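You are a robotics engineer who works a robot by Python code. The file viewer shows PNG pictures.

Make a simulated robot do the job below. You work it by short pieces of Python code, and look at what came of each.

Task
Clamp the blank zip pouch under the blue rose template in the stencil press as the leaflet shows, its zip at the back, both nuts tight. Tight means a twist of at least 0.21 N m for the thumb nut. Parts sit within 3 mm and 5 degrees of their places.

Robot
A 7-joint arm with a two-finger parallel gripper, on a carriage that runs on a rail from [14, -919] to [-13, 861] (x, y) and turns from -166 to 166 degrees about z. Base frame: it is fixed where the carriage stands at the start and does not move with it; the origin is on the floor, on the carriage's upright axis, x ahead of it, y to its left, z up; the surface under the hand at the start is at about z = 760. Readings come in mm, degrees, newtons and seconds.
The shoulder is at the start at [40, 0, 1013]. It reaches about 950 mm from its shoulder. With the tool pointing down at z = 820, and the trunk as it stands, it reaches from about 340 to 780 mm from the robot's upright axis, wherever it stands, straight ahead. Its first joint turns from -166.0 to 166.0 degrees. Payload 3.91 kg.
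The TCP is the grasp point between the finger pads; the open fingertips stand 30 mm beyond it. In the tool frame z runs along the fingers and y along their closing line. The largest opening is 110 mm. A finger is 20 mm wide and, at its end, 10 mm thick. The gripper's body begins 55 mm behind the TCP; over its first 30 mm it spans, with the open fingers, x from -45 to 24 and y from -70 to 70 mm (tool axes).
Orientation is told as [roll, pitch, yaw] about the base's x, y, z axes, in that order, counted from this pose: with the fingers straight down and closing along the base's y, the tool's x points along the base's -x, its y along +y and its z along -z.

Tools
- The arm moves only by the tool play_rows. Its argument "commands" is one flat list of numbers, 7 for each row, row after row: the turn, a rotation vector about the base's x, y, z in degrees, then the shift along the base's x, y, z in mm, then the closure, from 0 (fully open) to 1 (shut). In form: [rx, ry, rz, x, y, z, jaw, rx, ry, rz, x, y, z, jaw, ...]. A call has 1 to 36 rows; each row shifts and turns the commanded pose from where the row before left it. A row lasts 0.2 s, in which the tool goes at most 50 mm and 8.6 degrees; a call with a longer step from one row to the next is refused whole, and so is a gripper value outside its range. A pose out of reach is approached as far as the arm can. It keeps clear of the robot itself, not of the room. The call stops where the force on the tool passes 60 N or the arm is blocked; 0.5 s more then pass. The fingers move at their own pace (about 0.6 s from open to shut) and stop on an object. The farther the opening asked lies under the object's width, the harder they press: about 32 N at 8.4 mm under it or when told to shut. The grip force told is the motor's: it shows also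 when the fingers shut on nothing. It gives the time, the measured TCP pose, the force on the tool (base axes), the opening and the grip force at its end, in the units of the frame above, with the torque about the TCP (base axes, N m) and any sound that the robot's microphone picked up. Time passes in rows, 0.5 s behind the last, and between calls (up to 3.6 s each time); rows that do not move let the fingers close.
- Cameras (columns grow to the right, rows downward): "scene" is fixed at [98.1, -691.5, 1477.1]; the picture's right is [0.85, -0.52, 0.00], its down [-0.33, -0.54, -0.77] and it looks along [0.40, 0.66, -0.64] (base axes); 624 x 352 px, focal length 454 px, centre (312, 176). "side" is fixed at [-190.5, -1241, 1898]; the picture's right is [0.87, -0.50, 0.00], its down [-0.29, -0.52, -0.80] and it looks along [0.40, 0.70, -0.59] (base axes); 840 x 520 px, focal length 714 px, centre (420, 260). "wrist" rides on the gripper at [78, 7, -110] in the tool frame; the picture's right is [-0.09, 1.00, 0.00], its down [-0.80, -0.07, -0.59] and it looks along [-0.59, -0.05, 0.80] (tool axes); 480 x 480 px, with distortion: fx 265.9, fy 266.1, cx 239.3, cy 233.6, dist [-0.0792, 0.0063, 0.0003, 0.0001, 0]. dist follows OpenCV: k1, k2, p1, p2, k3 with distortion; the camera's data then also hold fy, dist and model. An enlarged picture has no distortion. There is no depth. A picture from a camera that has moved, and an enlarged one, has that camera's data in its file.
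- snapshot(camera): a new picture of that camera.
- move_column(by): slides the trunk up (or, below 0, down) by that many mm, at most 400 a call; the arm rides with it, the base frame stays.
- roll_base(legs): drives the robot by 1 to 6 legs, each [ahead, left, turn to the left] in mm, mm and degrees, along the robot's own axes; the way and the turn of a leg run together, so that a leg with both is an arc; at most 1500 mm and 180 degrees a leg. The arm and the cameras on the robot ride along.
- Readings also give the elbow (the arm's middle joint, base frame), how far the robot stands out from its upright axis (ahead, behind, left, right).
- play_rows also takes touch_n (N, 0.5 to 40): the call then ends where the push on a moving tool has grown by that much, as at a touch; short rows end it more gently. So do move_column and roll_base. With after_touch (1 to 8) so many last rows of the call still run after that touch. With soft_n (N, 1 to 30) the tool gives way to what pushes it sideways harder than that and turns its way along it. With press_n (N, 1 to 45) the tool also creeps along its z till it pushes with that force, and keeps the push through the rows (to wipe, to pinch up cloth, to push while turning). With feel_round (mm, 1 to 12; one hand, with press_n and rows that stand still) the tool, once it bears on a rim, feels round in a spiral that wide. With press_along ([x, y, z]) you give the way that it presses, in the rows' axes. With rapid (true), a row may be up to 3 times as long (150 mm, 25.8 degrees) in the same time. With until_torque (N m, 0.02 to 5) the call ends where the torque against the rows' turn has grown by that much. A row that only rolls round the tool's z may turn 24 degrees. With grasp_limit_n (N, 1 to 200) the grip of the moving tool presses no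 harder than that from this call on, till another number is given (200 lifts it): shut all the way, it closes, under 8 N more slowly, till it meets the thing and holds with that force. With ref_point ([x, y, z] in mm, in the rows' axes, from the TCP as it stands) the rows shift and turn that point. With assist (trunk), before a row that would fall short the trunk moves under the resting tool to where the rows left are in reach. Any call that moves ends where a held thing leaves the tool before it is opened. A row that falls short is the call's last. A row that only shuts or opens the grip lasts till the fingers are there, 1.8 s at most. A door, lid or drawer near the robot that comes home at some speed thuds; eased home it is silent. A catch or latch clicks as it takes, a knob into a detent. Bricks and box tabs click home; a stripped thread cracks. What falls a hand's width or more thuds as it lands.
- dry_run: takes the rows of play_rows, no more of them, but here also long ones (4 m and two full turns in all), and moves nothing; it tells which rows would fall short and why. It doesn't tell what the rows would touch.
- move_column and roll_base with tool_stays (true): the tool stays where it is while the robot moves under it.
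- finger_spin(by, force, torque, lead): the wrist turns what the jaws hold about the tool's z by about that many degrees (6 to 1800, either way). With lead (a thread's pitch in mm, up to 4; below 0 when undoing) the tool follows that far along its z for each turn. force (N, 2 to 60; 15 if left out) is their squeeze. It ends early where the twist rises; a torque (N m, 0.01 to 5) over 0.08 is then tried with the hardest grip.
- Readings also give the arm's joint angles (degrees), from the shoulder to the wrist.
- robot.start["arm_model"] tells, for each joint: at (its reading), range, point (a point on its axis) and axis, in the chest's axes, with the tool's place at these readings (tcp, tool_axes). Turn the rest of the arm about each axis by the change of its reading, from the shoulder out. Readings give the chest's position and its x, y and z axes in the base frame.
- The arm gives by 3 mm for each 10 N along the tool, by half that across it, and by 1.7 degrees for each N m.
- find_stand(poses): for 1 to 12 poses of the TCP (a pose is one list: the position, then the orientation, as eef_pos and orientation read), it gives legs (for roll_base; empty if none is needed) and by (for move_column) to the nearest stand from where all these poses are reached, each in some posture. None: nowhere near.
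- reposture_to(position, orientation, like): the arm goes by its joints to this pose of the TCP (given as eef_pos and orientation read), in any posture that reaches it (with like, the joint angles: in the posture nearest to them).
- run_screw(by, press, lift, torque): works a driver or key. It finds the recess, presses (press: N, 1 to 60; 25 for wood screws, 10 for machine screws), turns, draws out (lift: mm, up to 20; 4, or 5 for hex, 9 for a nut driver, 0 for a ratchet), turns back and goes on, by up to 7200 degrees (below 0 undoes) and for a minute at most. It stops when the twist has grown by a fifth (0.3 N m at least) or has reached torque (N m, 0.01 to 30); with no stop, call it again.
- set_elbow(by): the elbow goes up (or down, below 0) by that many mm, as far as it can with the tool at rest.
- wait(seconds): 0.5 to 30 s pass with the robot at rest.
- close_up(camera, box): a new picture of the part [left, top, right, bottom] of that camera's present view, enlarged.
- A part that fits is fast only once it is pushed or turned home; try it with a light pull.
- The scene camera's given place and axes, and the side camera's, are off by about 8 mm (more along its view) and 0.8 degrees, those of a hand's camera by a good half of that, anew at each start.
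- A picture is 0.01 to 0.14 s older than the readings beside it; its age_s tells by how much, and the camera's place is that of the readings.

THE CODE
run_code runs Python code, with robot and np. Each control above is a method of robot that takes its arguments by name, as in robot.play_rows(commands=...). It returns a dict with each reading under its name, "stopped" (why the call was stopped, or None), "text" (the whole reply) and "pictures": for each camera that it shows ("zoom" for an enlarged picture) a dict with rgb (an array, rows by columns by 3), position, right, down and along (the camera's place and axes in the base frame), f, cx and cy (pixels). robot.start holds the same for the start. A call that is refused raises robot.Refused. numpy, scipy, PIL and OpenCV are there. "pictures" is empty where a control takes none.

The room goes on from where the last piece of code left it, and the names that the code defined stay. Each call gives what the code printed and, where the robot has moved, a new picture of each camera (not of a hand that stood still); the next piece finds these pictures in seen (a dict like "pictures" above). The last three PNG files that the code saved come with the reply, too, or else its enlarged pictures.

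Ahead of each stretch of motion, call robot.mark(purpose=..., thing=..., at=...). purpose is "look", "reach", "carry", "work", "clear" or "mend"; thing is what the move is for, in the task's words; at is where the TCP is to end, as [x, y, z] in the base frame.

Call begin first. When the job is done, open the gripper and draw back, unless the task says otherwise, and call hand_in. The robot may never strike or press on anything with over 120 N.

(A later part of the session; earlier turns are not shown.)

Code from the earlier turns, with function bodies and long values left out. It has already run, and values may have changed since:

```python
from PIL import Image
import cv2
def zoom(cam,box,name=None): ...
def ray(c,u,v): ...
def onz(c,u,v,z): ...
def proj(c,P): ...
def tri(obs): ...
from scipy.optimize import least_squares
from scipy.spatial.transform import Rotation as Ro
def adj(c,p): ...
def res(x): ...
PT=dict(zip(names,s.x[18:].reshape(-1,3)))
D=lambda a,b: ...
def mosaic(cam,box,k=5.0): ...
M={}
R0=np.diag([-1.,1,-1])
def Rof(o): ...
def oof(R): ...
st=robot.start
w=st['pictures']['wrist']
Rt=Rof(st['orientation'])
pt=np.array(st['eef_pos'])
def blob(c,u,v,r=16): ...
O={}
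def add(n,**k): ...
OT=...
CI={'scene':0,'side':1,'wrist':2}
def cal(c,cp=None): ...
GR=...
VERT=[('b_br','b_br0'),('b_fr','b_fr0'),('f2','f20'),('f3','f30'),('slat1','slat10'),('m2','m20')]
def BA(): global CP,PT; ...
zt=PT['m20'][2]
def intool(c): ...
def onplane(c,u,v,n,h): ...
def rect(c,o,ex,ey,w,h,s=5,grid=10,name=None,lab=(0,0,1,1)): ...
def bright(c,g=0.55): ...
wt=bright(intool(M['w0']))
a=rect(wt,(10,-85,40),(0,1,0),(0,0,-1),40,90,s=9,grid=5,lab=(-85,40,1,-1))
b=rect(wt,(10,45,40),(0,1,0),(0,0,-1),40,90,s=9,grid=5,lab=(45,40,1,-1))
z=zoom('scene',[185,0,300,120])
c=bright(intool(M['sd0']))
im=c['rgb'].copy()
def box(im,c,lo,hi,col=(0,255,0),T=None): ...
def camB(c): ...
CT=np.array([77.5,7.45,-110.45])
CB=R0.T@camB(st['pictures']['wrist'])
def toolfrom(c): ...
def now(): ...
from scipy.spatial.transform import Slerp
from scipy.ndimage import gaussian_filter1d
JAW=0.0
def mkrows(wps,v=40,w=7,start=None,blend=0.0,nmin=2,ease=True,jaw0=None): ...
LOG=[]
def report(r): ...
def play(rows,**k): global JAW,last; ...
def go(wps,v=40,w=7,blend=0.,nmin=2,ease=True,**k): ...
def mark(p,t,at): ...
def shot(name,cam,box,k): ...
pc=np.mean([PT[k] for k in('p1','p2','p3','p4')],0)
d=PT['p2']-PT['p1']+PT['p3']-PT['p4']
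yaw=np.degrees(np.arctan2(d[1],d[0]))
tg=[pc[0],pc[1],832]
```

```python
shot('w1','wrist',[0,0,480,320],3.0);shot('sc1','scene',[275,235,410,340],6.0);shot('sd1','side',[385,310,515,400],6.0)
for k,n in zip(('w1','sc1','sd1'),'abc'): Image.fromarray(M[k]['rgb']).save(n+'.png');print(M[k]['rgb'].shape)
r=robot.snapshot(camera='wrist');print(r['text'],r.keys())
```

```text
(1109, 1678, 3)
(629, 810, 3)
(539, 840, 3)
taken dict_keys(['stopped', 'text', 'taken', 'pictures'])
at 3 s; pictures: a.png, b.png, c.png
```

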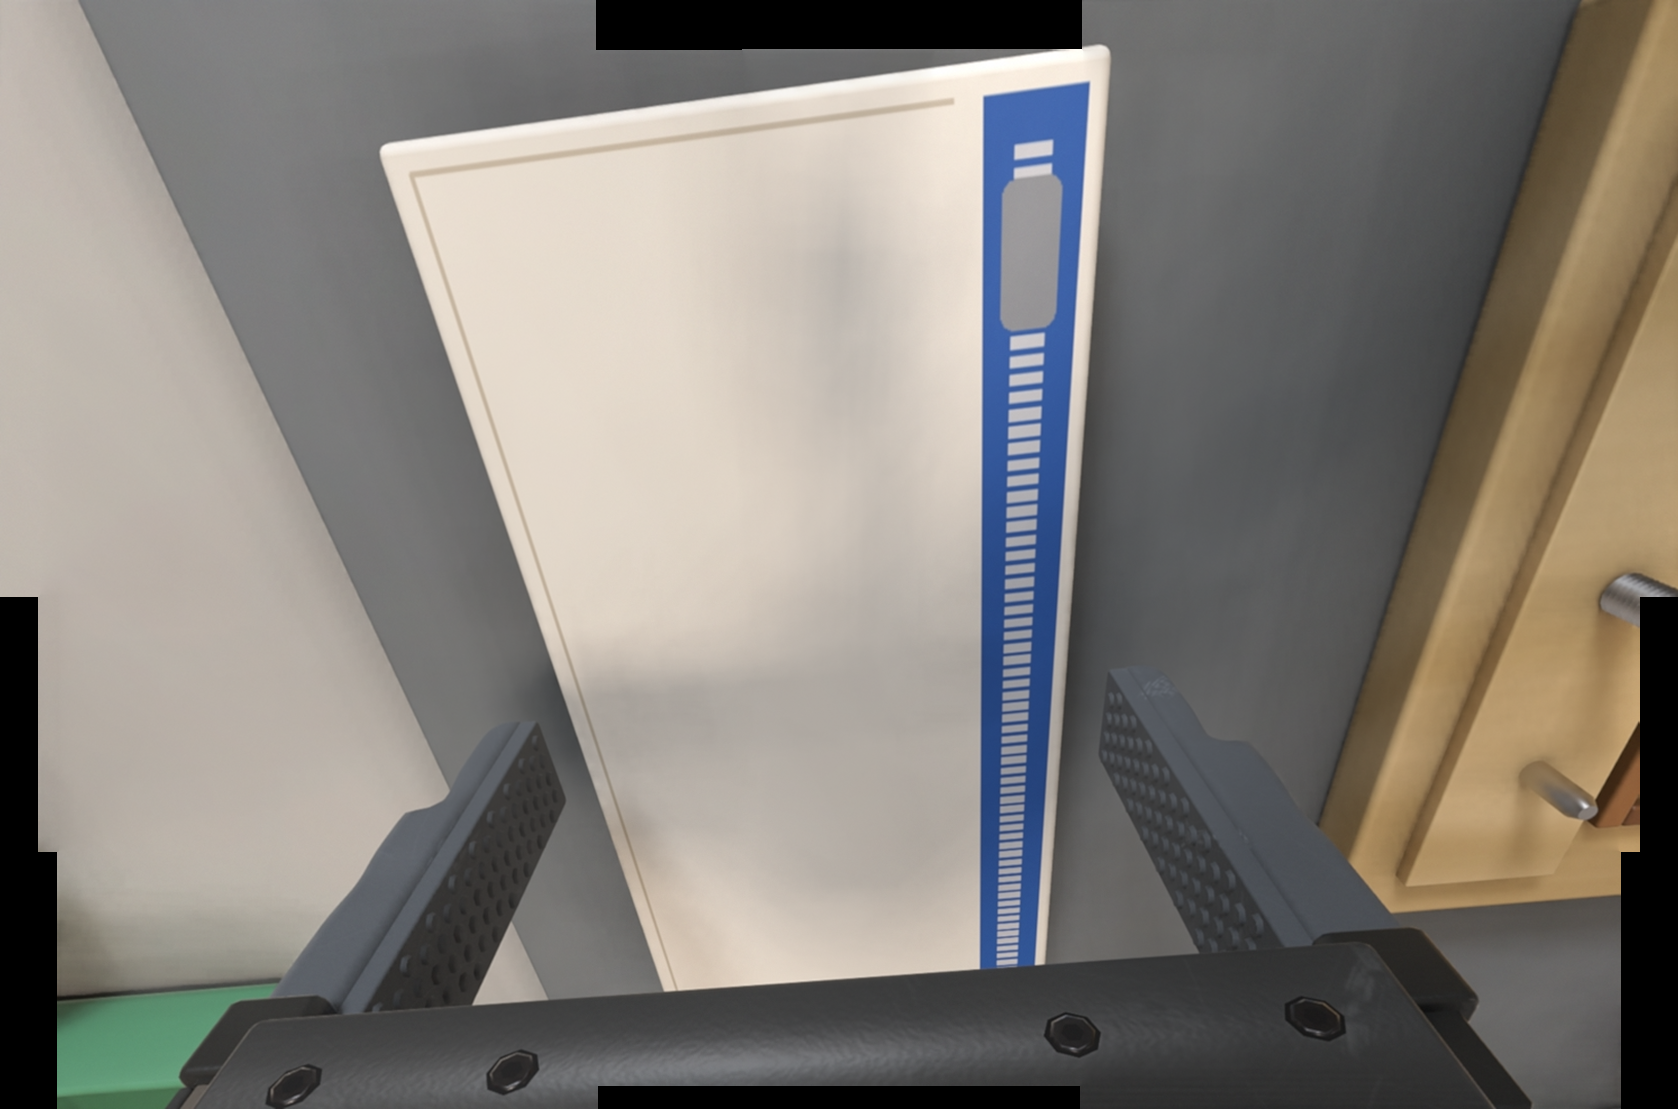

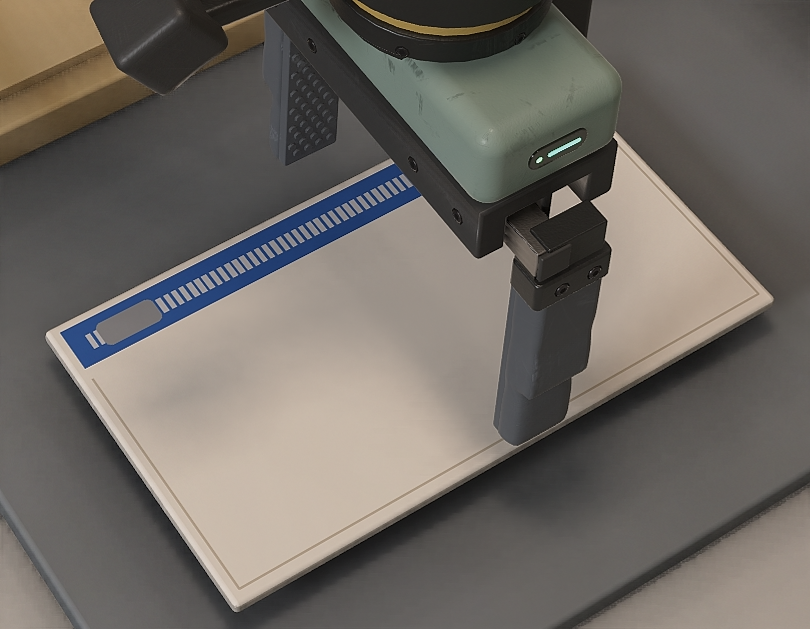

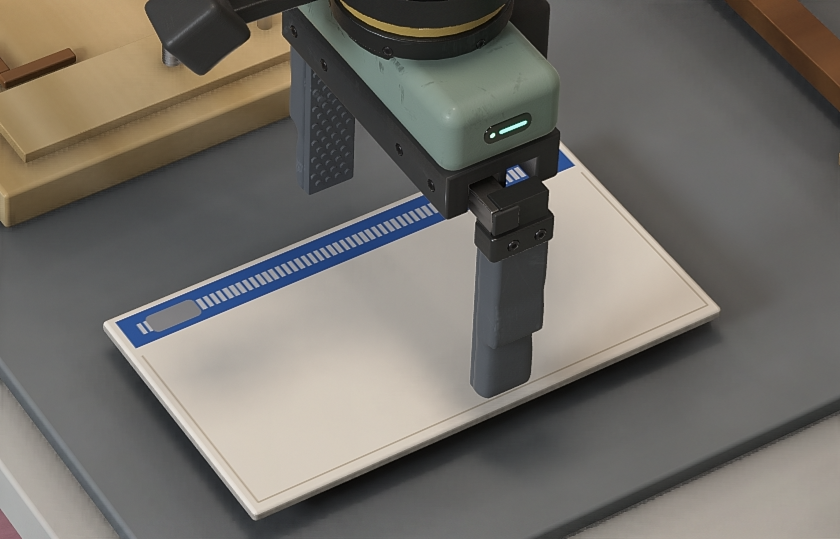

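```python
add('z1',w1=(1090,81.5),sc1=(60,333),sd1=(115,322));add('z4',w1=(983.5,96),sc1=(85,368),sd1=(136,347))
add('s4',w1=(412.5,175),sc1=(237,588),sd1=(257,502),sc0=(872,1665),sd0=(813,1568))
add('s1',w1=(954,101),sc1=(93,379),sd1=(142,356),w0=(147,413))
add('s3',sc1=(758,296),sd1=(708,308),w0=(259,978))
add('rR_bo',w1=(1407,885));add('rR_bi',w1=(1553,874));add('pinR',w1=(1589,809));add('cBR',w1=(1620,825))
GR[7]+=['s4','s1','s3']
OT=[(c,(q[0],q[1],29.5),uv) for c,q,uv in OT]
OT+=[('sc1',(10,55,29.5),(286,166)),('sc1',(-10,55,29.5),(337,141)),('sd1',(10,55,29.5),(309,195)),('sd1',(-10,55,29.5),(354,178)),
 ('w1',(10,-55,29.5),(537,720)),('w1',(-10,-55,29.5),(567,801)),('w1',(10,55,29.5),(1108,668)),('w1',(-10,55,29.5),(1098,756))]
def pert(c,t):
    p,R=c['tool'];dR=Ro.from_rotvec(np.radians(t[3:])).as_matrix();d=dict(c);d['tool']=(p+t[:3],dR@R)
    if c['cam']=='wrist':
        d['position']=p+t[:3]+dR@(c['position']-p)
        for k in('right','down','along'): d[k]=dR@c[k]
    return d
import re
vid=lambda c:int(re.findall(r'\d+',c)[0])
def BA(sp=0.4,sr=0.08):
    global CP,PT,TP
    names=list(O);ix={k:i for i,k in enumerate(names)}
    P0=np.array([PT[k] if k in PT else onz(cal(M[list(O[k])[0]]),*list(O[k].values())[0],785) for k in names])
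    byc={}
    for k in names:
        for c,uv in O[k].items(): byc.setdefault(c,[]).append((ix[k],*uv))
    byc={c:np.array(v) for c,v in byc.items()};cams=set(byc)|{o[0] for o in OT};V=sorted({vid(c) for c in cams});n0=18+6*len(V)
    def res(x,rep=False):
        cp=x[:18].reshape(3,6);tp=x[18:n0].reshape(-1,6);P=x[n0:].reshape(-1,3);r=[]
        C={c:pert(cal(M[c],cp),tp[V.index(vid(c))]) for c in cams}
        for c,a in byc.items():
            e=proj(C[c],P[a[:,0].astype(int)])-a[:,1:]; r.append(e.ravel())
            if rep: print(c,'rms',e.std().round(2),[(names[int(i)],q.round(1).tolist()) for i,q in zip(a[:,0],e) if np.abs(q).max()>2])
        for c,q,uv in OT:
            p,R=C[c]['tool'];e=proj(C[c],p+R@np.array(q,float))-uv; r.append(e/1.5)
            if rep and np.abs(e).max()>2: print('tool',c,q,e)
        r.append((cp/np.array([[5,5,8,.5,.5,.5]]*2+[[3,3,4,.3,.3,.3]])).ravel());r.append((tp/np.array([sp]*3+[sr]*3)).ravel())
        for g in GR:
            zz=P[[ix[k] for k in g],2]; r.append((zz-zz.mean())/0.15)
        for a,b in VERT: r.append((P[ix[a],:2]-P[ix[b],:2])/0.2)
        return np.concatenate(r)
    s=least_squares(res,np.r_[CP.ravel(),np.zeros(6*len(V)),P0.ravel()])
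    s=least_squares(res,s.x,loss='soft_l1',f_scale=1.5)
    res(s.x,True);CP=s.x[:18].reshape(3,6);TP=dict(zip(V,s.x[18:n0].reshape(-1,6)));PT=dict(zip(names,s.x[n0:].reshape(-1,3)));print(CP,s.cost,TP)
BA()
for k in('z1','s4','s3','p1','p2','p3','p4','b_fr','b_fr0','studL','studR','pinR','rR_bo','cFL','cBL','cFR','cBR','th1'):print(k,PT[k])
from scipy.ndimage import map_coordinates
def edge(c,a,b,n=30,hw=8,sign=0,ch=None):
    g=c['rgb'].astype(float)@(np.ones(3) if ch is None else np.array(ch,float));a=np.array(a,float);b=np.array(b,float);t=(b-a)/np.linalg.norm(b-a);nn=np.array([-t[1],t[0]]);out=[]
    ss=np.arange(-hw,hw+.01,.25)
    for f in np.linspace(0,1,n):
        p=a+f*(b-a);pr=np.mean([map_coordinates(g,(p+k*t+ss[:,None]*nn)[:,::-1].T,order=1) for k in(-2,-1,0,1,2)],0)
        d=gaussian_filter1d(pr,4,order=1,mode='nearest');d=np.abs(d) if sign==0 else d*sign
        out.append(p+ss[np.argmax(d)]*nn)
    return np.array(out)
c=pert(cal(M['w1']),TP[1]);p,R=c['tool'];zp=PT['z1'][2]
for dz in(-1,-2):
  for a,b in(((393,190),(660,980)),((1108,100),(1046,950)),((420,139),(1000,56))):
    E=np.array([R.T@(onz(c,u,v,zp+dz)-p) for u,v in edge(c,a,b)])
    print(dz,np.polyfit(E[:,0],E[:,1],1)*[57.3,1] if abs(a[1]-b[1])>200 else E.mean(0))
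```

```text
sc0 rms 0.8 [('rL_fo', [-0.4, 2.1])]
sd0 rms 0.68 [('rL_fo', [-0.4, 2.5])]
w0 rms 0.68 [('fi1', [-2.4, 0.8]), ('s3', [-2.1, -0.1])]
w1 rms 3.0 [('cBR', [-12.2, 0.5])]
sc1 rms 0.31 []
sd1 rms 0.68 []
tool w0 (10, -55, 29.5) [-0.02 -3.68]
tool w0 (-10, -55, 29.5) [2.05 1.47]
tool w0 (-10, 55, 29.5) [-1.54  4.44]
tool sc1 (10, 55, 29.5) [-2.09  1.57]
[[ 4.37 -1.63 -6.98 -0.38  0.11 -0.47]
 [-0.06 -6.25 -0.2  -0.19 -0.12 -0.18]
 [ 1.86 -4.   -0.03  0.22 -0.    0.58]] 111.79586356837106 {0: array([ 0.03, -0.24, -0.06,  0.01, -0.02,  0.08]), 1: array([-0.06,  0.25,  0.02, -0.03,  0.04, -0.11])}
z1 [ 324.01 -242.17  785.77]
s4 [ 325.42 -343.74  785.74]
s3 [ 517.02 -341.54  785.61]
p1 [ 320.26 -239.3   785.11]
p2 [ 519.02 -236.65  785.19]
p3 [ 520.98 -344.95  785.17]
p4 [ 322.12 -347.85  785.16]
b_fr [ 319.23 -163.79  785.96]
b_fr0 [ 319.38 -163.84  769.84]
studL [403.49 126.12 814.55]
studR [ 407.6  -132.55  814.56]
pinR [ 449.67 -132.07  807.09]
rR_bo [ 482.59 -149.63  791.17]
cFL [342.16 101.92 790.96]
cBL [465.41 104.09 791.  ]
cFR [ 346.24 -110.35  791.05]
cBR [ 468.26 -107.7   791.09]
th1 [320.52 284.52 782.18]
-1 [ -0.4  -56.55]
-1 [-0.41 52.46]
-1 [98.29 -6.64 48.72]
-2 [ -0.4  -56.97]
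-2 [-0.41 52.73]
-2 [98.41 -6.74 49.72]
at 3 s; pictures: none, as the robot has not moved
```

```python
del O['cBR']['w1']
BA();print(PT['z1'],PT['studL'],PT['studR'])
p,R=now();yaw=oof(R)[2]+0.4
ztop=786.0
A=p+R@np.array([-0.7,-56.4,0]); A[2]=ztop
A[:2]=(p+R@np.array([-0.7,-56.4,48.]))[:2]
def wpA(dy,dz,roll):
    Rr=Rof([roll,0,yaw]);return (A+[0,dy,dz]-Rr@np.array([0,-55,30.]),Rr,0)
W=[wpA(-1.8,3,4),wpA(-1.8,-3.5,4),wpA(0.4,-5.5,3.8),wpA(0.8,-6.5,0)]
for a in W: print(a[0])
mark('reach','zip pouch',W[-1][0])
go(W,v=3,w=1.2,ease=False,touch_n=5)
zoom('wrist',[110,120,380,290],'a.png');zoom('scene',[275,235,410,340],'b.png');
```

```text
sc0 rms 0.74 [('rL_fo', [-0.4, 2.0])]
sd0 rms 0.67 [('rL_fo', [-0.4, 2.3])]
w0 rms 0.65 [('fi1', [-2.4, 0.8]), ('s3', [-2.0, -0.1])]
w1 rms 0.43 []
sc1 rms 0.31 []
sd1 rms 0.66 []
tool w0 (10, -55, 29.5) [ 0.03 -3.71]
tool w0 (-10, -55, 29.5) [2.06 1.43]
tool w0 (-10, 55, 29.5) [-1.7   4.44]
tool sc1 (10, 55, 29.5) [-2.31  1.36]
[[ 4.2  -1.66 -7.13 -0.38  0.12 -0.47]
 [-0.42 -6.31 -0.48 -0.19 -0.11 -0.18]
 [ 1.76 -4.02 -0.08  0.21  0.04  0.58]] 89.56147804120366 {0: array([ 0.03, -0.28, -0.06, -0.01, -0.02,  0.05]), 1: array([-0.05,  0.28,  0.01, -0.01,  0.04, -0.07])}
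[ 323.95 -242.19  785.74] [403.54 126.11 814.53] [ 407.61 -132.6   814.54]
[ 419.48 -296.12  822.76]
[ 419.48 -296.12  816.26]
[ 419.48 -293.81  814.08]
[ 419.45 -291.3   809.5 ]
stopped: None | t 5.7 | pose [ 419.36 -290.91  808.39] [ 0.04 -0.18  1.  ] | read [421.1, -289.9, 807.2] [0.0, -0.1, 1.0] 
  F [0.1, 1.4, 0.3] M [0.09, 0.0, 0.02] gap 110.1 grip 0.0 q [31.1, 36.4, -7.8, 111.7, 8.8, 32.4, -45.9]
   ["joints allow a turn about the tool's z of: [260.0, -190.0]"]
at 6 s; pictures: scene, wrist, side, a.png, b.png
```

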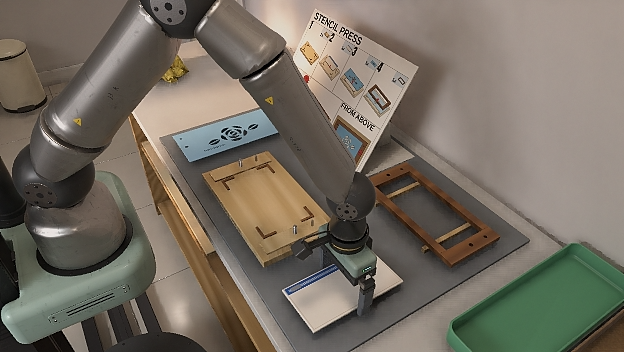

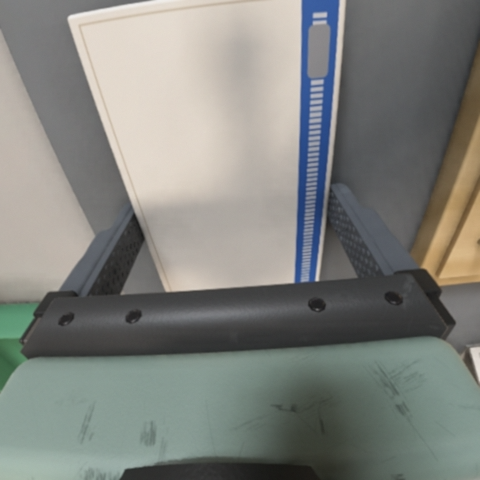

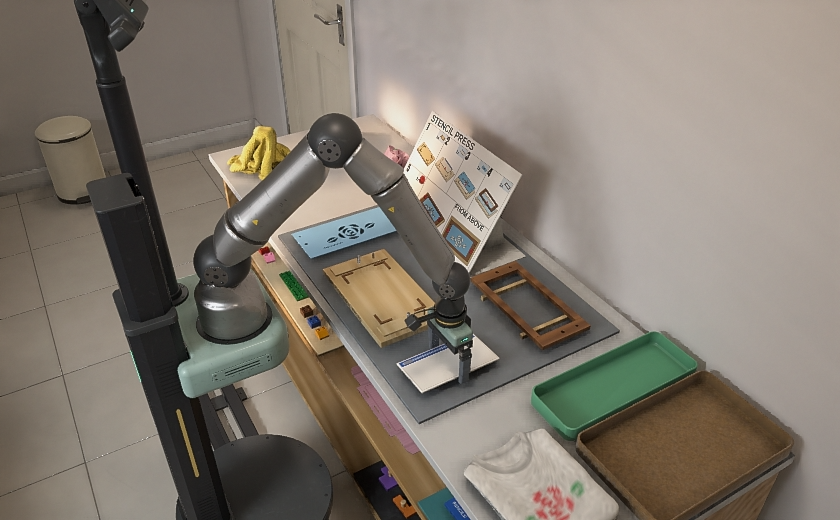

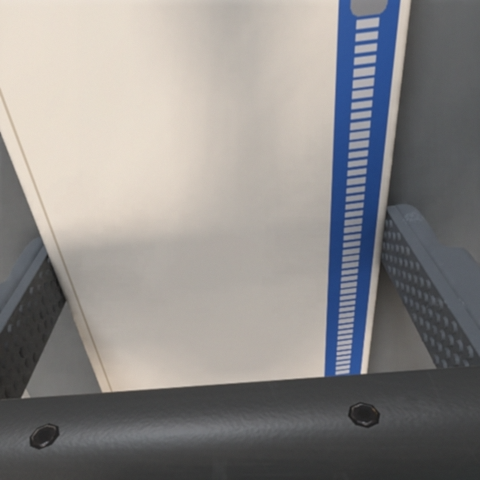

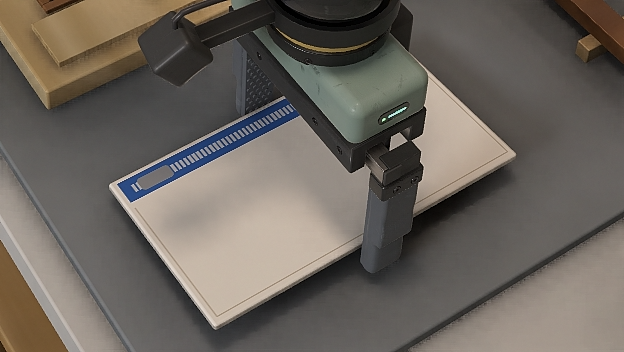

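```python
shot('w2','wrist',[0,0,480,320],3.0);shot('sc2','scene',[275,235,410,340],6.0);shot('sd2','side',[385,310,515,400],6.0)
Image.fromarray(M['w2']['rgb']).save('a.png')
Image.fromarray(np.hstack([M['sc1']['rgb'],M['sc2']['rgb']])).save('b.png')
Image.fromarray(np.hstack([bright(zoom('wrist',[105,185,175,255]))['rgb'],bright(zoom('wrist',[295,165,365,235]))['rgb']])).save('c.png')
```

```text
at 6 s; pictures: a.png, b.png, c.png
```

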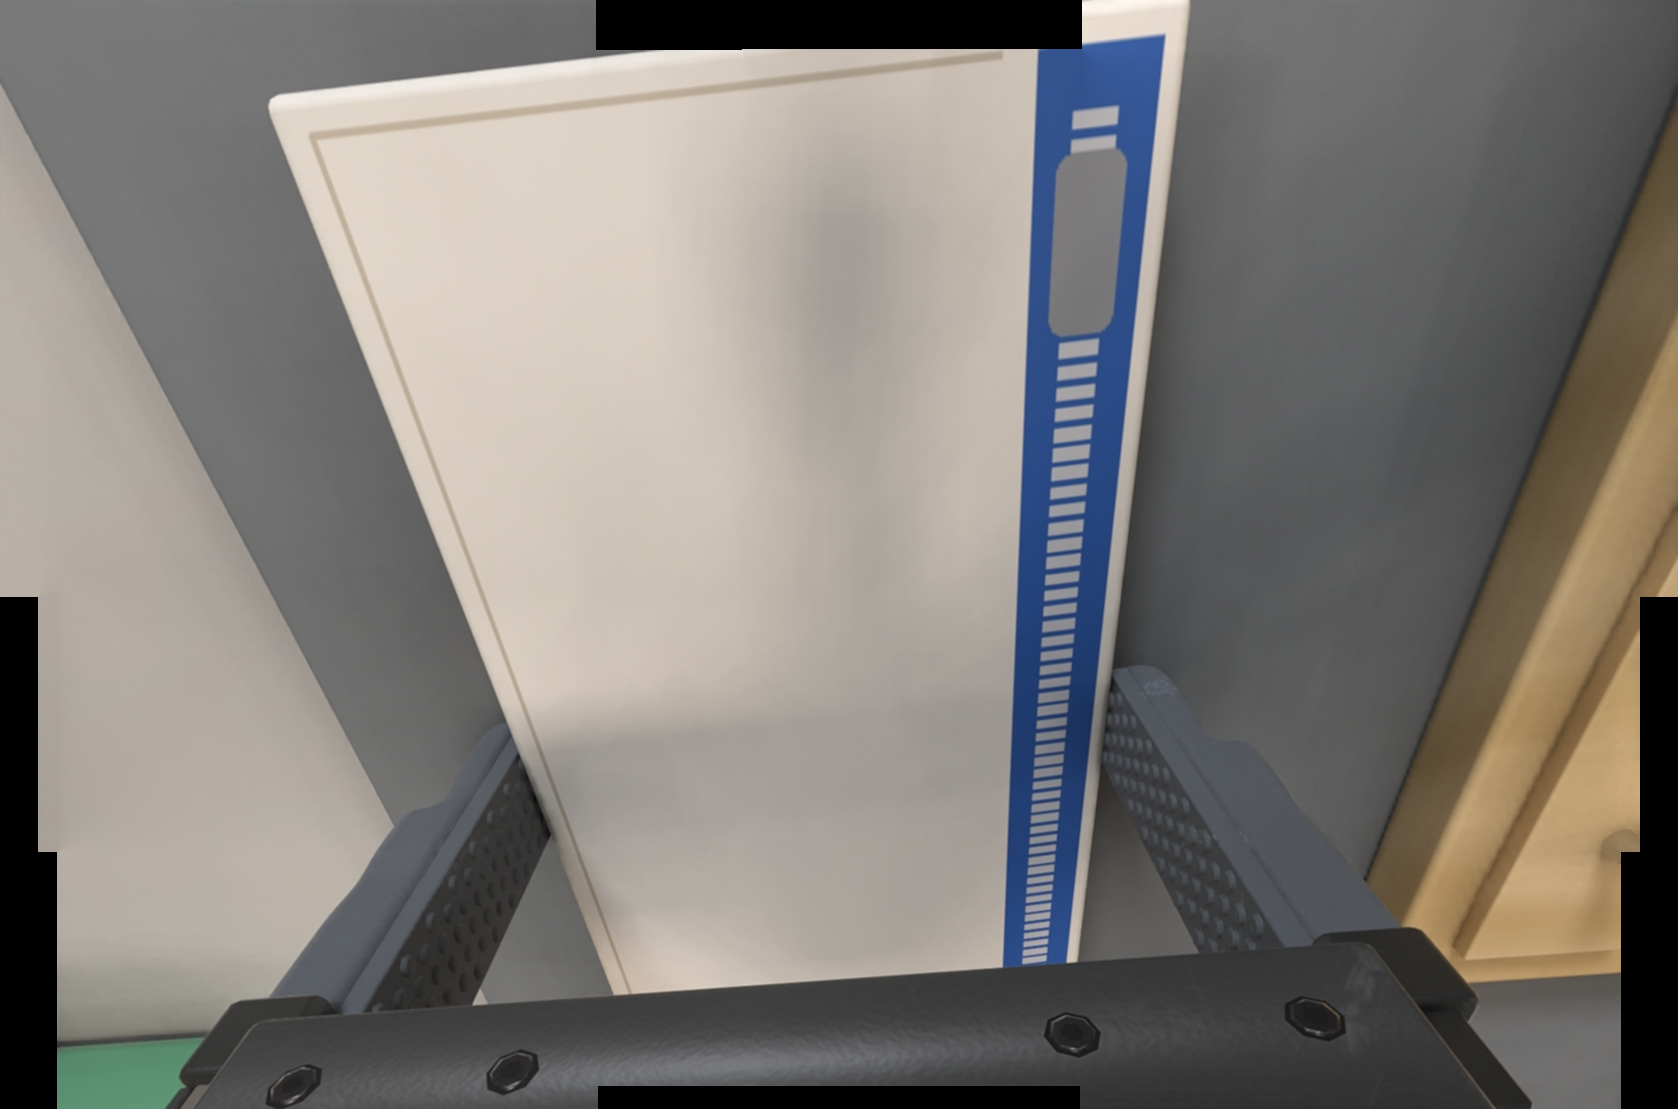

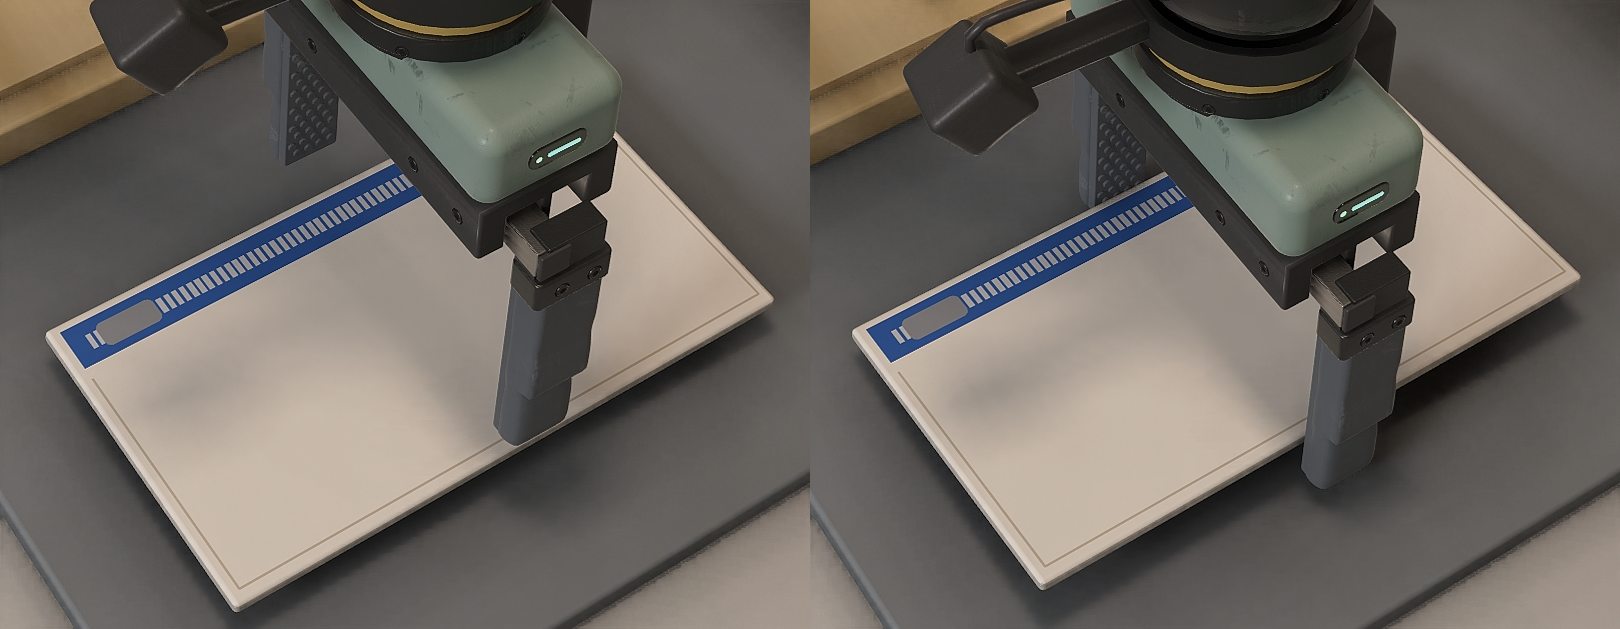

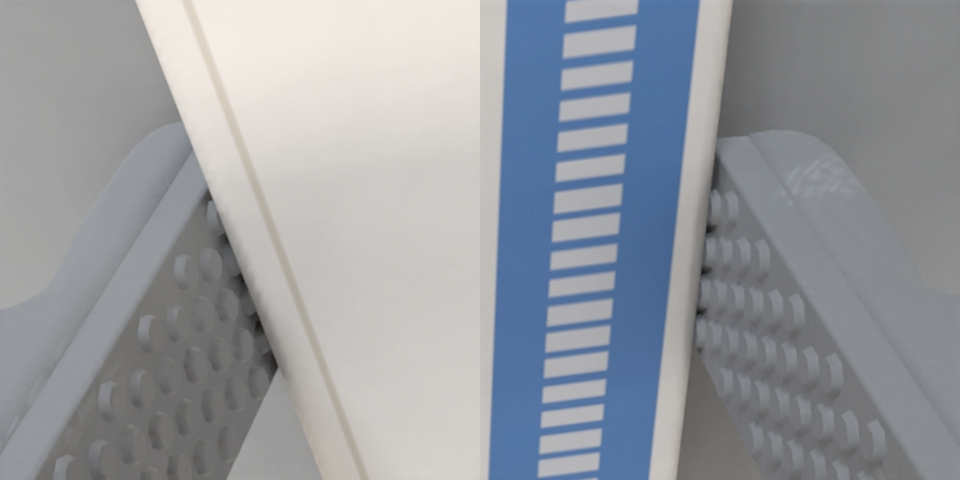

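```python
def fitpose(obs,c0,extra=None):
    def T(x,P): return c0+x[:3]+Ro.from_rotvec(np.radians(x[3:])).apply(P-c0)
    def res(x):
        r=[proj(c,T(x,P))-uv for c,P,uv in obs]
        if extra: r.append(extra(lambda P:T(x,P)))
        return np.concatenate(r)
    s=least_squares(res,np.zeros(6),loss='soft_l1');return s.x,s.fun,lambda P:T(s.x,np.array(P,float))
c1=pert(cal(M['w1']),TP[1]);c2=cal(M['w2']);zp=PT['z1'][2]
pc=np.mean([PT[k] for k in('p1','p2','p3','p4')],0);pc[2]=zp
pairs=[((1090,81.5),(1165.5,34)),((412.5,175),(312.5,135.5)),((954,101),(1002,55)),((1027.5,341),(1078.5,348.5)),((1033.5,150),(1095.5,117))]
obs=[(c2,onz(c1,*a,zp),b) for a,b in pairs]
s2=cal(M['sc2'])
obs+=[(s2,PT['z1'],(56,329)),(s2,PT['z4'],(81,361)),(s2,PT['s4'],(234,566)),(s2,PT['s3'],(756,273))]
L1=[onz(c1,u,v,zp) for u,v in edge(c1,(981.5,700),(980,960),n=2)];E2=edge(c2,(1013.5,700),(1003.5,960),n=2)
def ex(T):
    q=proj(c2,T(np.array(L1)));t=E2[1]-E2[0];t/=np.linalg.norm(t);return np.cross(t,q-E2[0])
x,f,T=fitpose(obs,pc,ex);print(x,f)
p,R=M['w2']['tool']
for n,P in(('centre',pc),('A top',pc+[1,-54.2,0]),('B top',pc+[-1,54.2,0]),('B bot',pc+[-1,54.2,-5])): print(n,T(P),R.T@(T(P)-p))
```

```text
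[-1.09  1.4   4.25 -4.66 -0.55  0.25] [ 0.35  0.34 -2.3   0.21  0.26 -0.36  0.78  1.   -0.13  1.15 -0.65  4.98 -0.8   6.   -1.07  5.57 -0.15  0.94 -0.73 -1.05]
centre [ 419.5  -290.84  789.99] [-0.08  0.05 18.4 ]
A top [ 420.71 -344.86  794.4 ] [ -0.36 -53.98  13.95]
B top [ 418.29 -236.83  785.58] [ 0.2  54.07 22.85]
B bot [ 418.34 -237.23  780.59] [ 0.17 53.66 27.83]
at 6 s; pictures: none, as the robot has not moved
```

```python
p,R=now()
mark('reach','zip pouch',p)
r=play([[0,0,0,0,0,0,1]],grasp_limit_n=10)
bc=(PT['studL']+PT['studR'])/2;d=PT['studL']-PT['studR'];byaw=np.degrees(np.arctan2(-d[0],d[1]));print(bc,byaw)
if r['finger_gap']>100:
    tg=[bc[0],bc[1],830];Rp=Rof([0,0,byaw-90])
    mark('carry','zip pouch',tg)
    go([(p+[0,0,65],R,1),([bc[0],bc[1],878],Rp,1),(tg,Rp,1)],v=28,w=7,blend=1.2)
```

```text
stopped: None | t 6.3 | pose [ 420.1  -289.38  808.04] [-0.29 -0.03  1.06] | read [421.2, -289.9, 807.4] [-0.2, 0.0, 1.1] 
  F [-0.1, -0.4, 0.2] M [0.0, 0.0, -0.01] gap 109.4 grip 9.4 q [30.7, 36.4, -8.1, 111.8, 8.6, 32.2, -45.5]
   ['mean force: [-0.52, 0.0, 0.32]', "joints allow a turn about the tool's z of: [260.0, -190.0]"]
[405.57  -3.24 814.53] 0.9012331908060383
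stopped: None | t 10.6 | pose [406.84  -3.84 829.45] [  0.07  -0.01 -88.92] | read [405.9, -5.4, 830.2] [0.0, 0.0, -88.8] 
  F [0.5, 0.4, 0.5] M [-0.02, 0.0, 0.04] gap 109.5 grip 9.4 q [-19.5, 24.8, -22.9, 132.7, 22.1, 25.9, 67.3]
   ["joints allow a turn about the tool's z of: [150.0, -320.0]"]
at 11 s; pictures: scene, wrist, side
```

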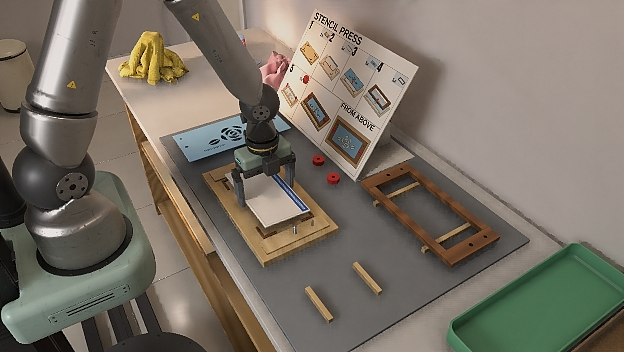

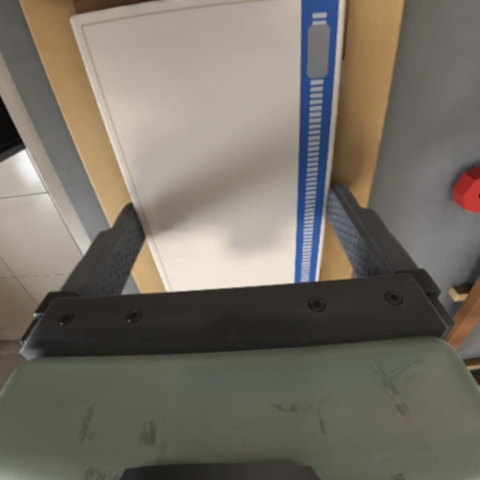

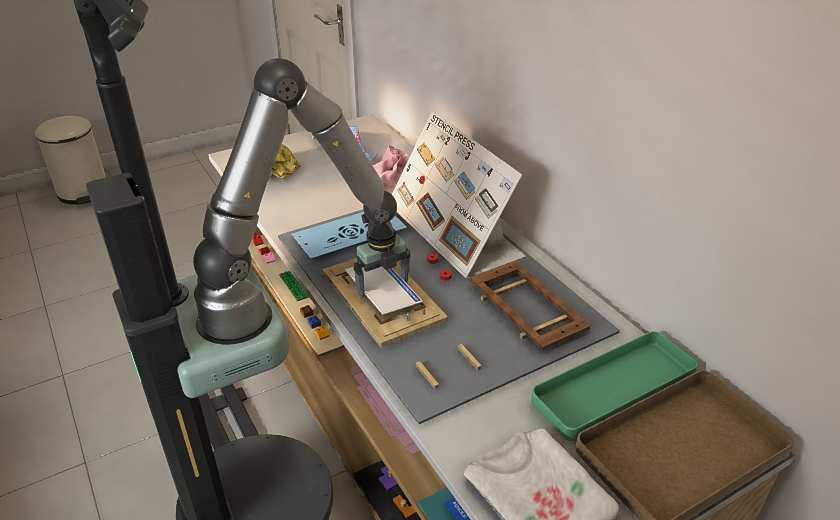

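```python
shot('w3','wrist',[0,0,480,320],3.0);shot('sc3','scene',[195,140,395,330],6.0);shot('sd3','side',[315,240,455,352],6.0)
for k,n in zip(('w3','sc3','sd3'),'abc'): Image.fromarray(M[k]['rgb']).save(n+'.png');print(M[k]['rgb'].shape)
```

```text
(1109, 1678, 3)
(1139, 1200, 3)
(672, 840, 3)
at 11 s; pictures: a.png, b.png, c.png
```

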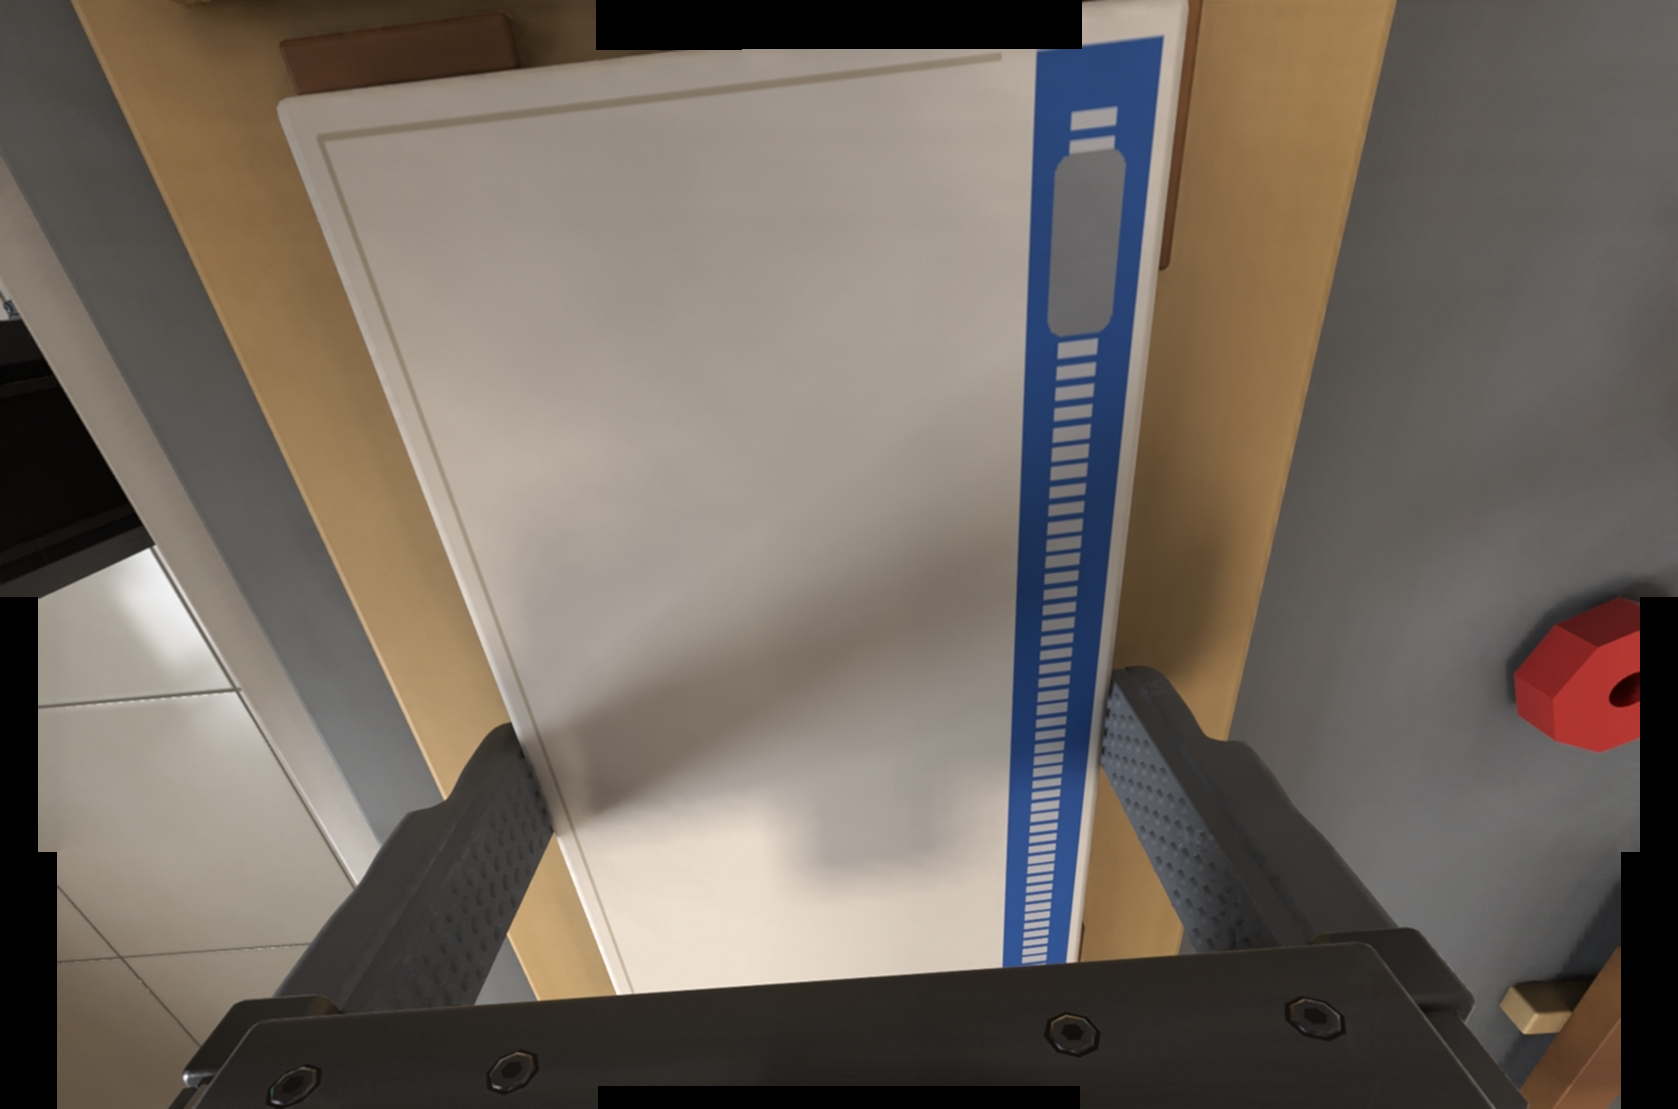

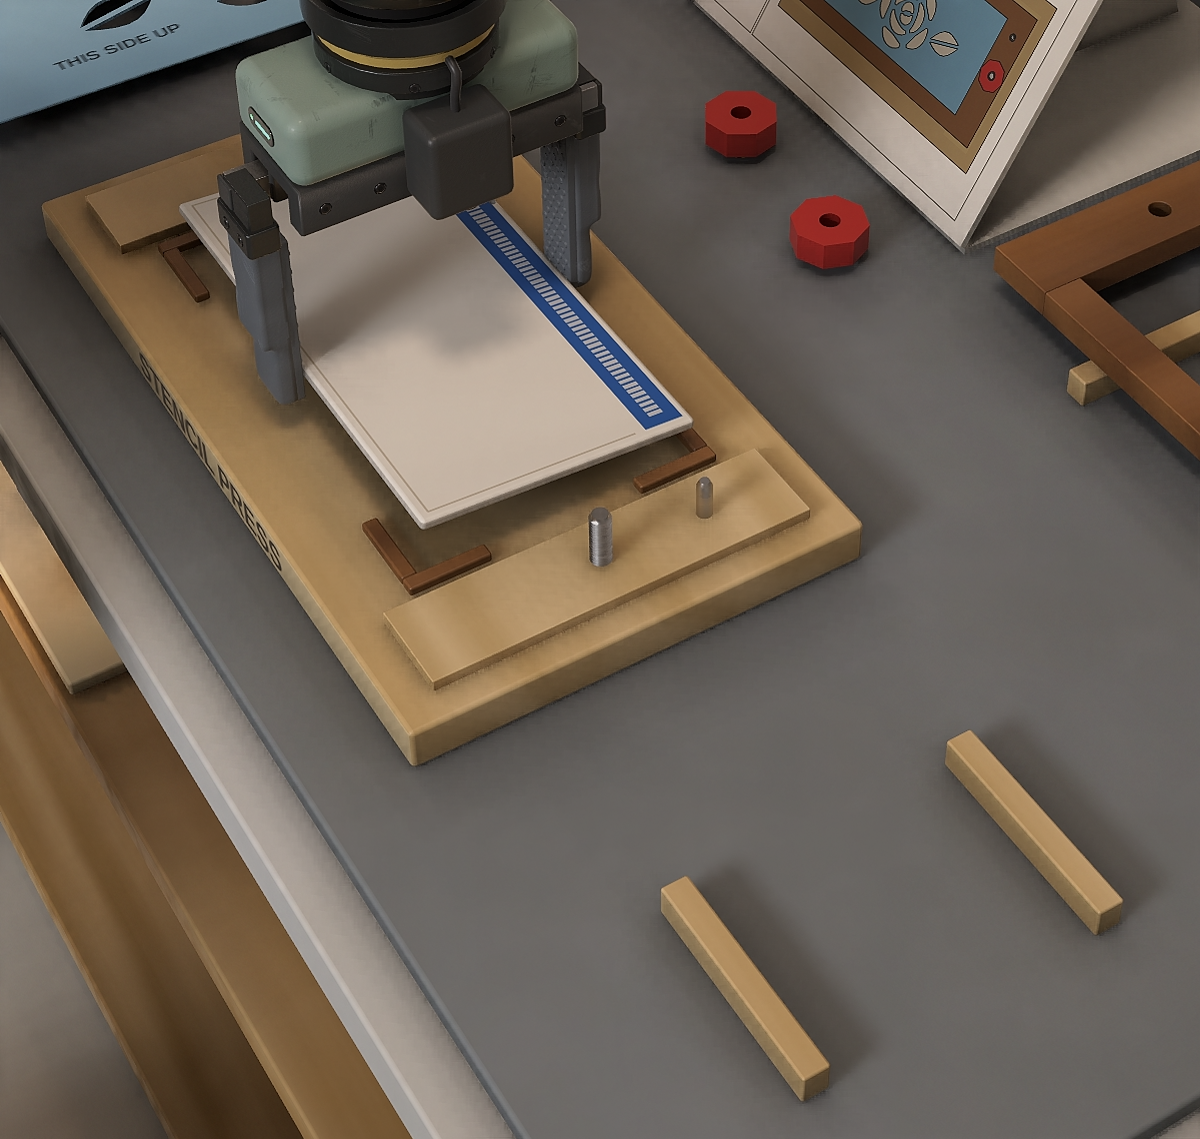

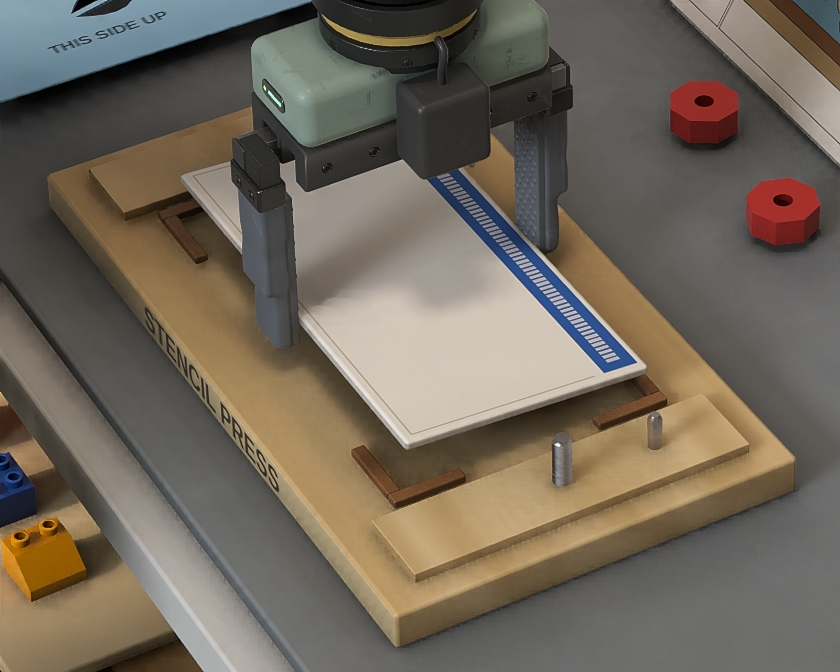

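```python
add('cFL',w3=(278,41),sc3=(160,249),sd3=(160,214));add('nutR',w3=(1630,690),sc3=(830,220),sd3=(783,200.5))
add('cFL2',w3=(509,12),w0=(1341,469),sc0=(469,882),sd0=(462,958))
add('cBL2',w3=(1170,267),w0=(1238,769),sc0=(675,859),sd0=(655,939))
add('cFR',sc3=(411,588),sd3=(396,502));add('cBR',sc3=(716,455),sd3=(667,397))
GR[1]+=['cFL2','cBL2']
BA(0.7,0.12)
for k in('z1','s4','b_fr','b_fr0','studL','studR','pinR','rR_bo','cFL','cBL','cFR','cBR','th1'):print(k,PT[k])
c1=pert(cal(M['w1']),TP[1]);c3=pert(cal(M['w3']),TP[3]);zp=PT['z1'][2]
pc=np.mean([PT[k] for k in('p1','p2','p3','p4')],0);pc[2]=zp
pairs=[((1090,81.5),(1164,35.5)),((412.5,175),(320.5,137.5)),((954,101),(1001,57)),((1027.5,341),(1077.5,348.5)),((1033.5,150),(1094,118))]
obs=[(c3,onz(c1,*a,zp),b) for a,b in pairs]
s3=cal(M['sc3']);d3=cal(M['sd3'])
obs+=[(s3,PT['z2'],(684,416)),(s3,PT['z3'],(647,430)),(s3,PT['s4'],(192,208)),(s3,PT['s3'],(425,511)),(d3,PT['z2'],(638,363)),(d3,PT['z3'],(606,374)),(d3,PT['s4'],(193,176)),(d3,PT['s3'],(410,434))]
x,f,T=fitpose(obs,pc);print(x,f)
print('tool',c3['tool'][0],oof(c3['tool'][1]))
for k in('p1','p2','p3','p4'):print(k,T(PT[k]))
print('centre',T(pc),'guides',np.mean([PT[k] for k in('cFL','cBL','cFR','cBR')],0),(PT['studL']+PT['studR'])/2)
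d=T(PT['p1'])-T(PT['p2'])+T(PT['p4'])-T(PT['p3']);print('yaw',np.degrees(np.arctan2(-d[0],d[1])))
d=PT['cFL']-PT['cFR']+PT['cBL']-PT['cBR'];print('yaw g',np.degrees(np.arctan2(-d[0],d[1])))
zs=PT['slat1'][2]
print('slats',zs,[onz(s3,*uv,zs) for uv in((661,889),(685,877),(805,1077),(830,1064),(946,741),(970,730),(1100,912),(1124,900))],onz(s3,804,1101,PT['b_fr0'][2]))
```

```text
sc0 rms 0.72 [('rL_fo', [-0.3, 2.3])]
sd0 rms 0.69 [('rL_fo', [-0.4, 2.5]), ('rR_fo', [0.2, -2.1])]
w0 rms 0.67 [('fi1', [-2.1, 0.7]), ('s3', [-2.5, 0.0])]
w1 rms 0.43 []
w3 rms 0.2 []
sc3 rms 1.34 [('cFL', [-1.4, -3.6])]
sd3 rms 0.74 []
sc1 rms 0.32 []
sd1 rms 0.67 []
tool w0 (10, -55, 29.5) [-0.15 -3.78]
tool w0 (-10, 55, 29.5) [-1.69  4.25]
tool sc1 (10, 55, 29.5) [-2.31  1.19]
[[ 4.1  -1.38 -6.91 -0.36  0.12 -0.41]
 [-0.76 -5.7  -0.42 -0.17 -0.1  -0.13]
 [ 1.56 -3.93 -0.03  0.24  0.1   0.6 ]] 101.16814628946051 {0: array([ 0.16, -0.1 , -0.22, -0.01, -0.04, -0.  ]), 1: array([-0.08,  0.74, -0.4 , -0.03,  0.08, -0.14]), 3: array([-0.14, -0.58,  0.52,  0.  , -0.02,  0.1 ])}
z1 [ 323.93 -241.62  785.21]
s4 [ 325.35 -343.3   785.16]
b_fr [ 319.25 -163.26  785.53]
b_fr0 [ 319.39 -163.31  769.37]
studL [403.82 126.66 814.2 ]
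studR [ 407.67 -132.15  814.19]
pinR [ 449.66 -131.58  806.87]
rR_bo [ 482.58 -149.14  790.88]
cFL [342.55 102.61 789.86]
cBL [466.03 104.89 789.98]
cFR [ 346.36 -109.76  790.09]
cBR [ 469.05 -107.86  790.01]
th1 [320.91 285.35 781.92]
[-13.79 287.28  24.26  -3.33   3.   -89.51] [-0.35  0.68 -0.51 -1.07  0.32 -0.62  0.08 -0.27 -0.36  1.13 -1.49  0.83  0.71 -0.95  1.23 -0.41  2.22  2.21 -0.44 -0.67  0.08 -2.42  1.    0.44  0.92  0.58]
tool [406.7   -4.42 829.97] [  0.09  -0.   -88.82]
p1 [458.8   96.22 804.71]
p2 [ 462.83 -102.6   805.29]
p3 [ 354.79 -105.29  812.89]
p4 [350.48  93.63 812.41]
centre [406.77  -4.51 809.47] guides [406.    -2.53 789.98] [405.74  -2.74 814.19]
yaw 1.1999840130587733
yaw g 0.9212759423776024
slats 780.5921894524806 [array([ 360.  , -253.49,  780.59]), array([ 368.71, -253.47,  780.59]), array([ 362.37, -331.98,  780.59]), array([ 371.  , -332.14,  780.59]), array([ 469.61, -251.35,  780.59]), array([ 479.02, -251.66,  780.59]), array([ 471.69, -330.56,  780.59]), array([ 480.81, -330.86,  780.59])] [ 361.97 -332.7   769.37]
at 11 s; pictures: none, as the robot has not moved
```

```python
mark('carry','zip pouch',[405.9,-2.5,815])
rows=[[0,0,-.13,-.4,1.0,-2.5,1],[0,0,-.12,-.4,.9,-3,1],[0,0,0,0,0,-3,1],[0,0,0,0,0,-2.5,1],[0,0,0,0,0,-1.5,1],[0,0,0,0,0,-1,1],[0,0,0,0,0,-.8,1],[0,0,0,0,0,-.7,1]]
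play(rows,touch_n=3)
zoom('scene',[200,155,345,270],'a.png');zoom('side',[315,250,455,352],'b.png');
```

```text
stopped: stopped in row 8: the force on the tool changed by as much as was asked; the commanded pose now lies on the row's line, as far along as the tool got | t 12.8 | pose [403.75  -3.85 816.93] [ -0.05   0.02 -89.26] | read [403.8, -4.6, 816.5] [0.0, 0.2, -89.3] 
  F [0.7, 0.3, 0.6] M [-0.01, -0.01, 0.02] gap 109.5 grip 9.1 q [-18.4, 26.5, -21.3, 133.2, 23.9, 23.8, 66.4]
   ["joints allow a turn about the tool's z of: [150.0, -320.0]", "stopped in row 8: the force on the tool changed by as much as was asked; the commanded pose now lies on the row's line, as far along as the tool got"]
at 13 s; pictures: scene, wrist, side, a.png, b.png
```

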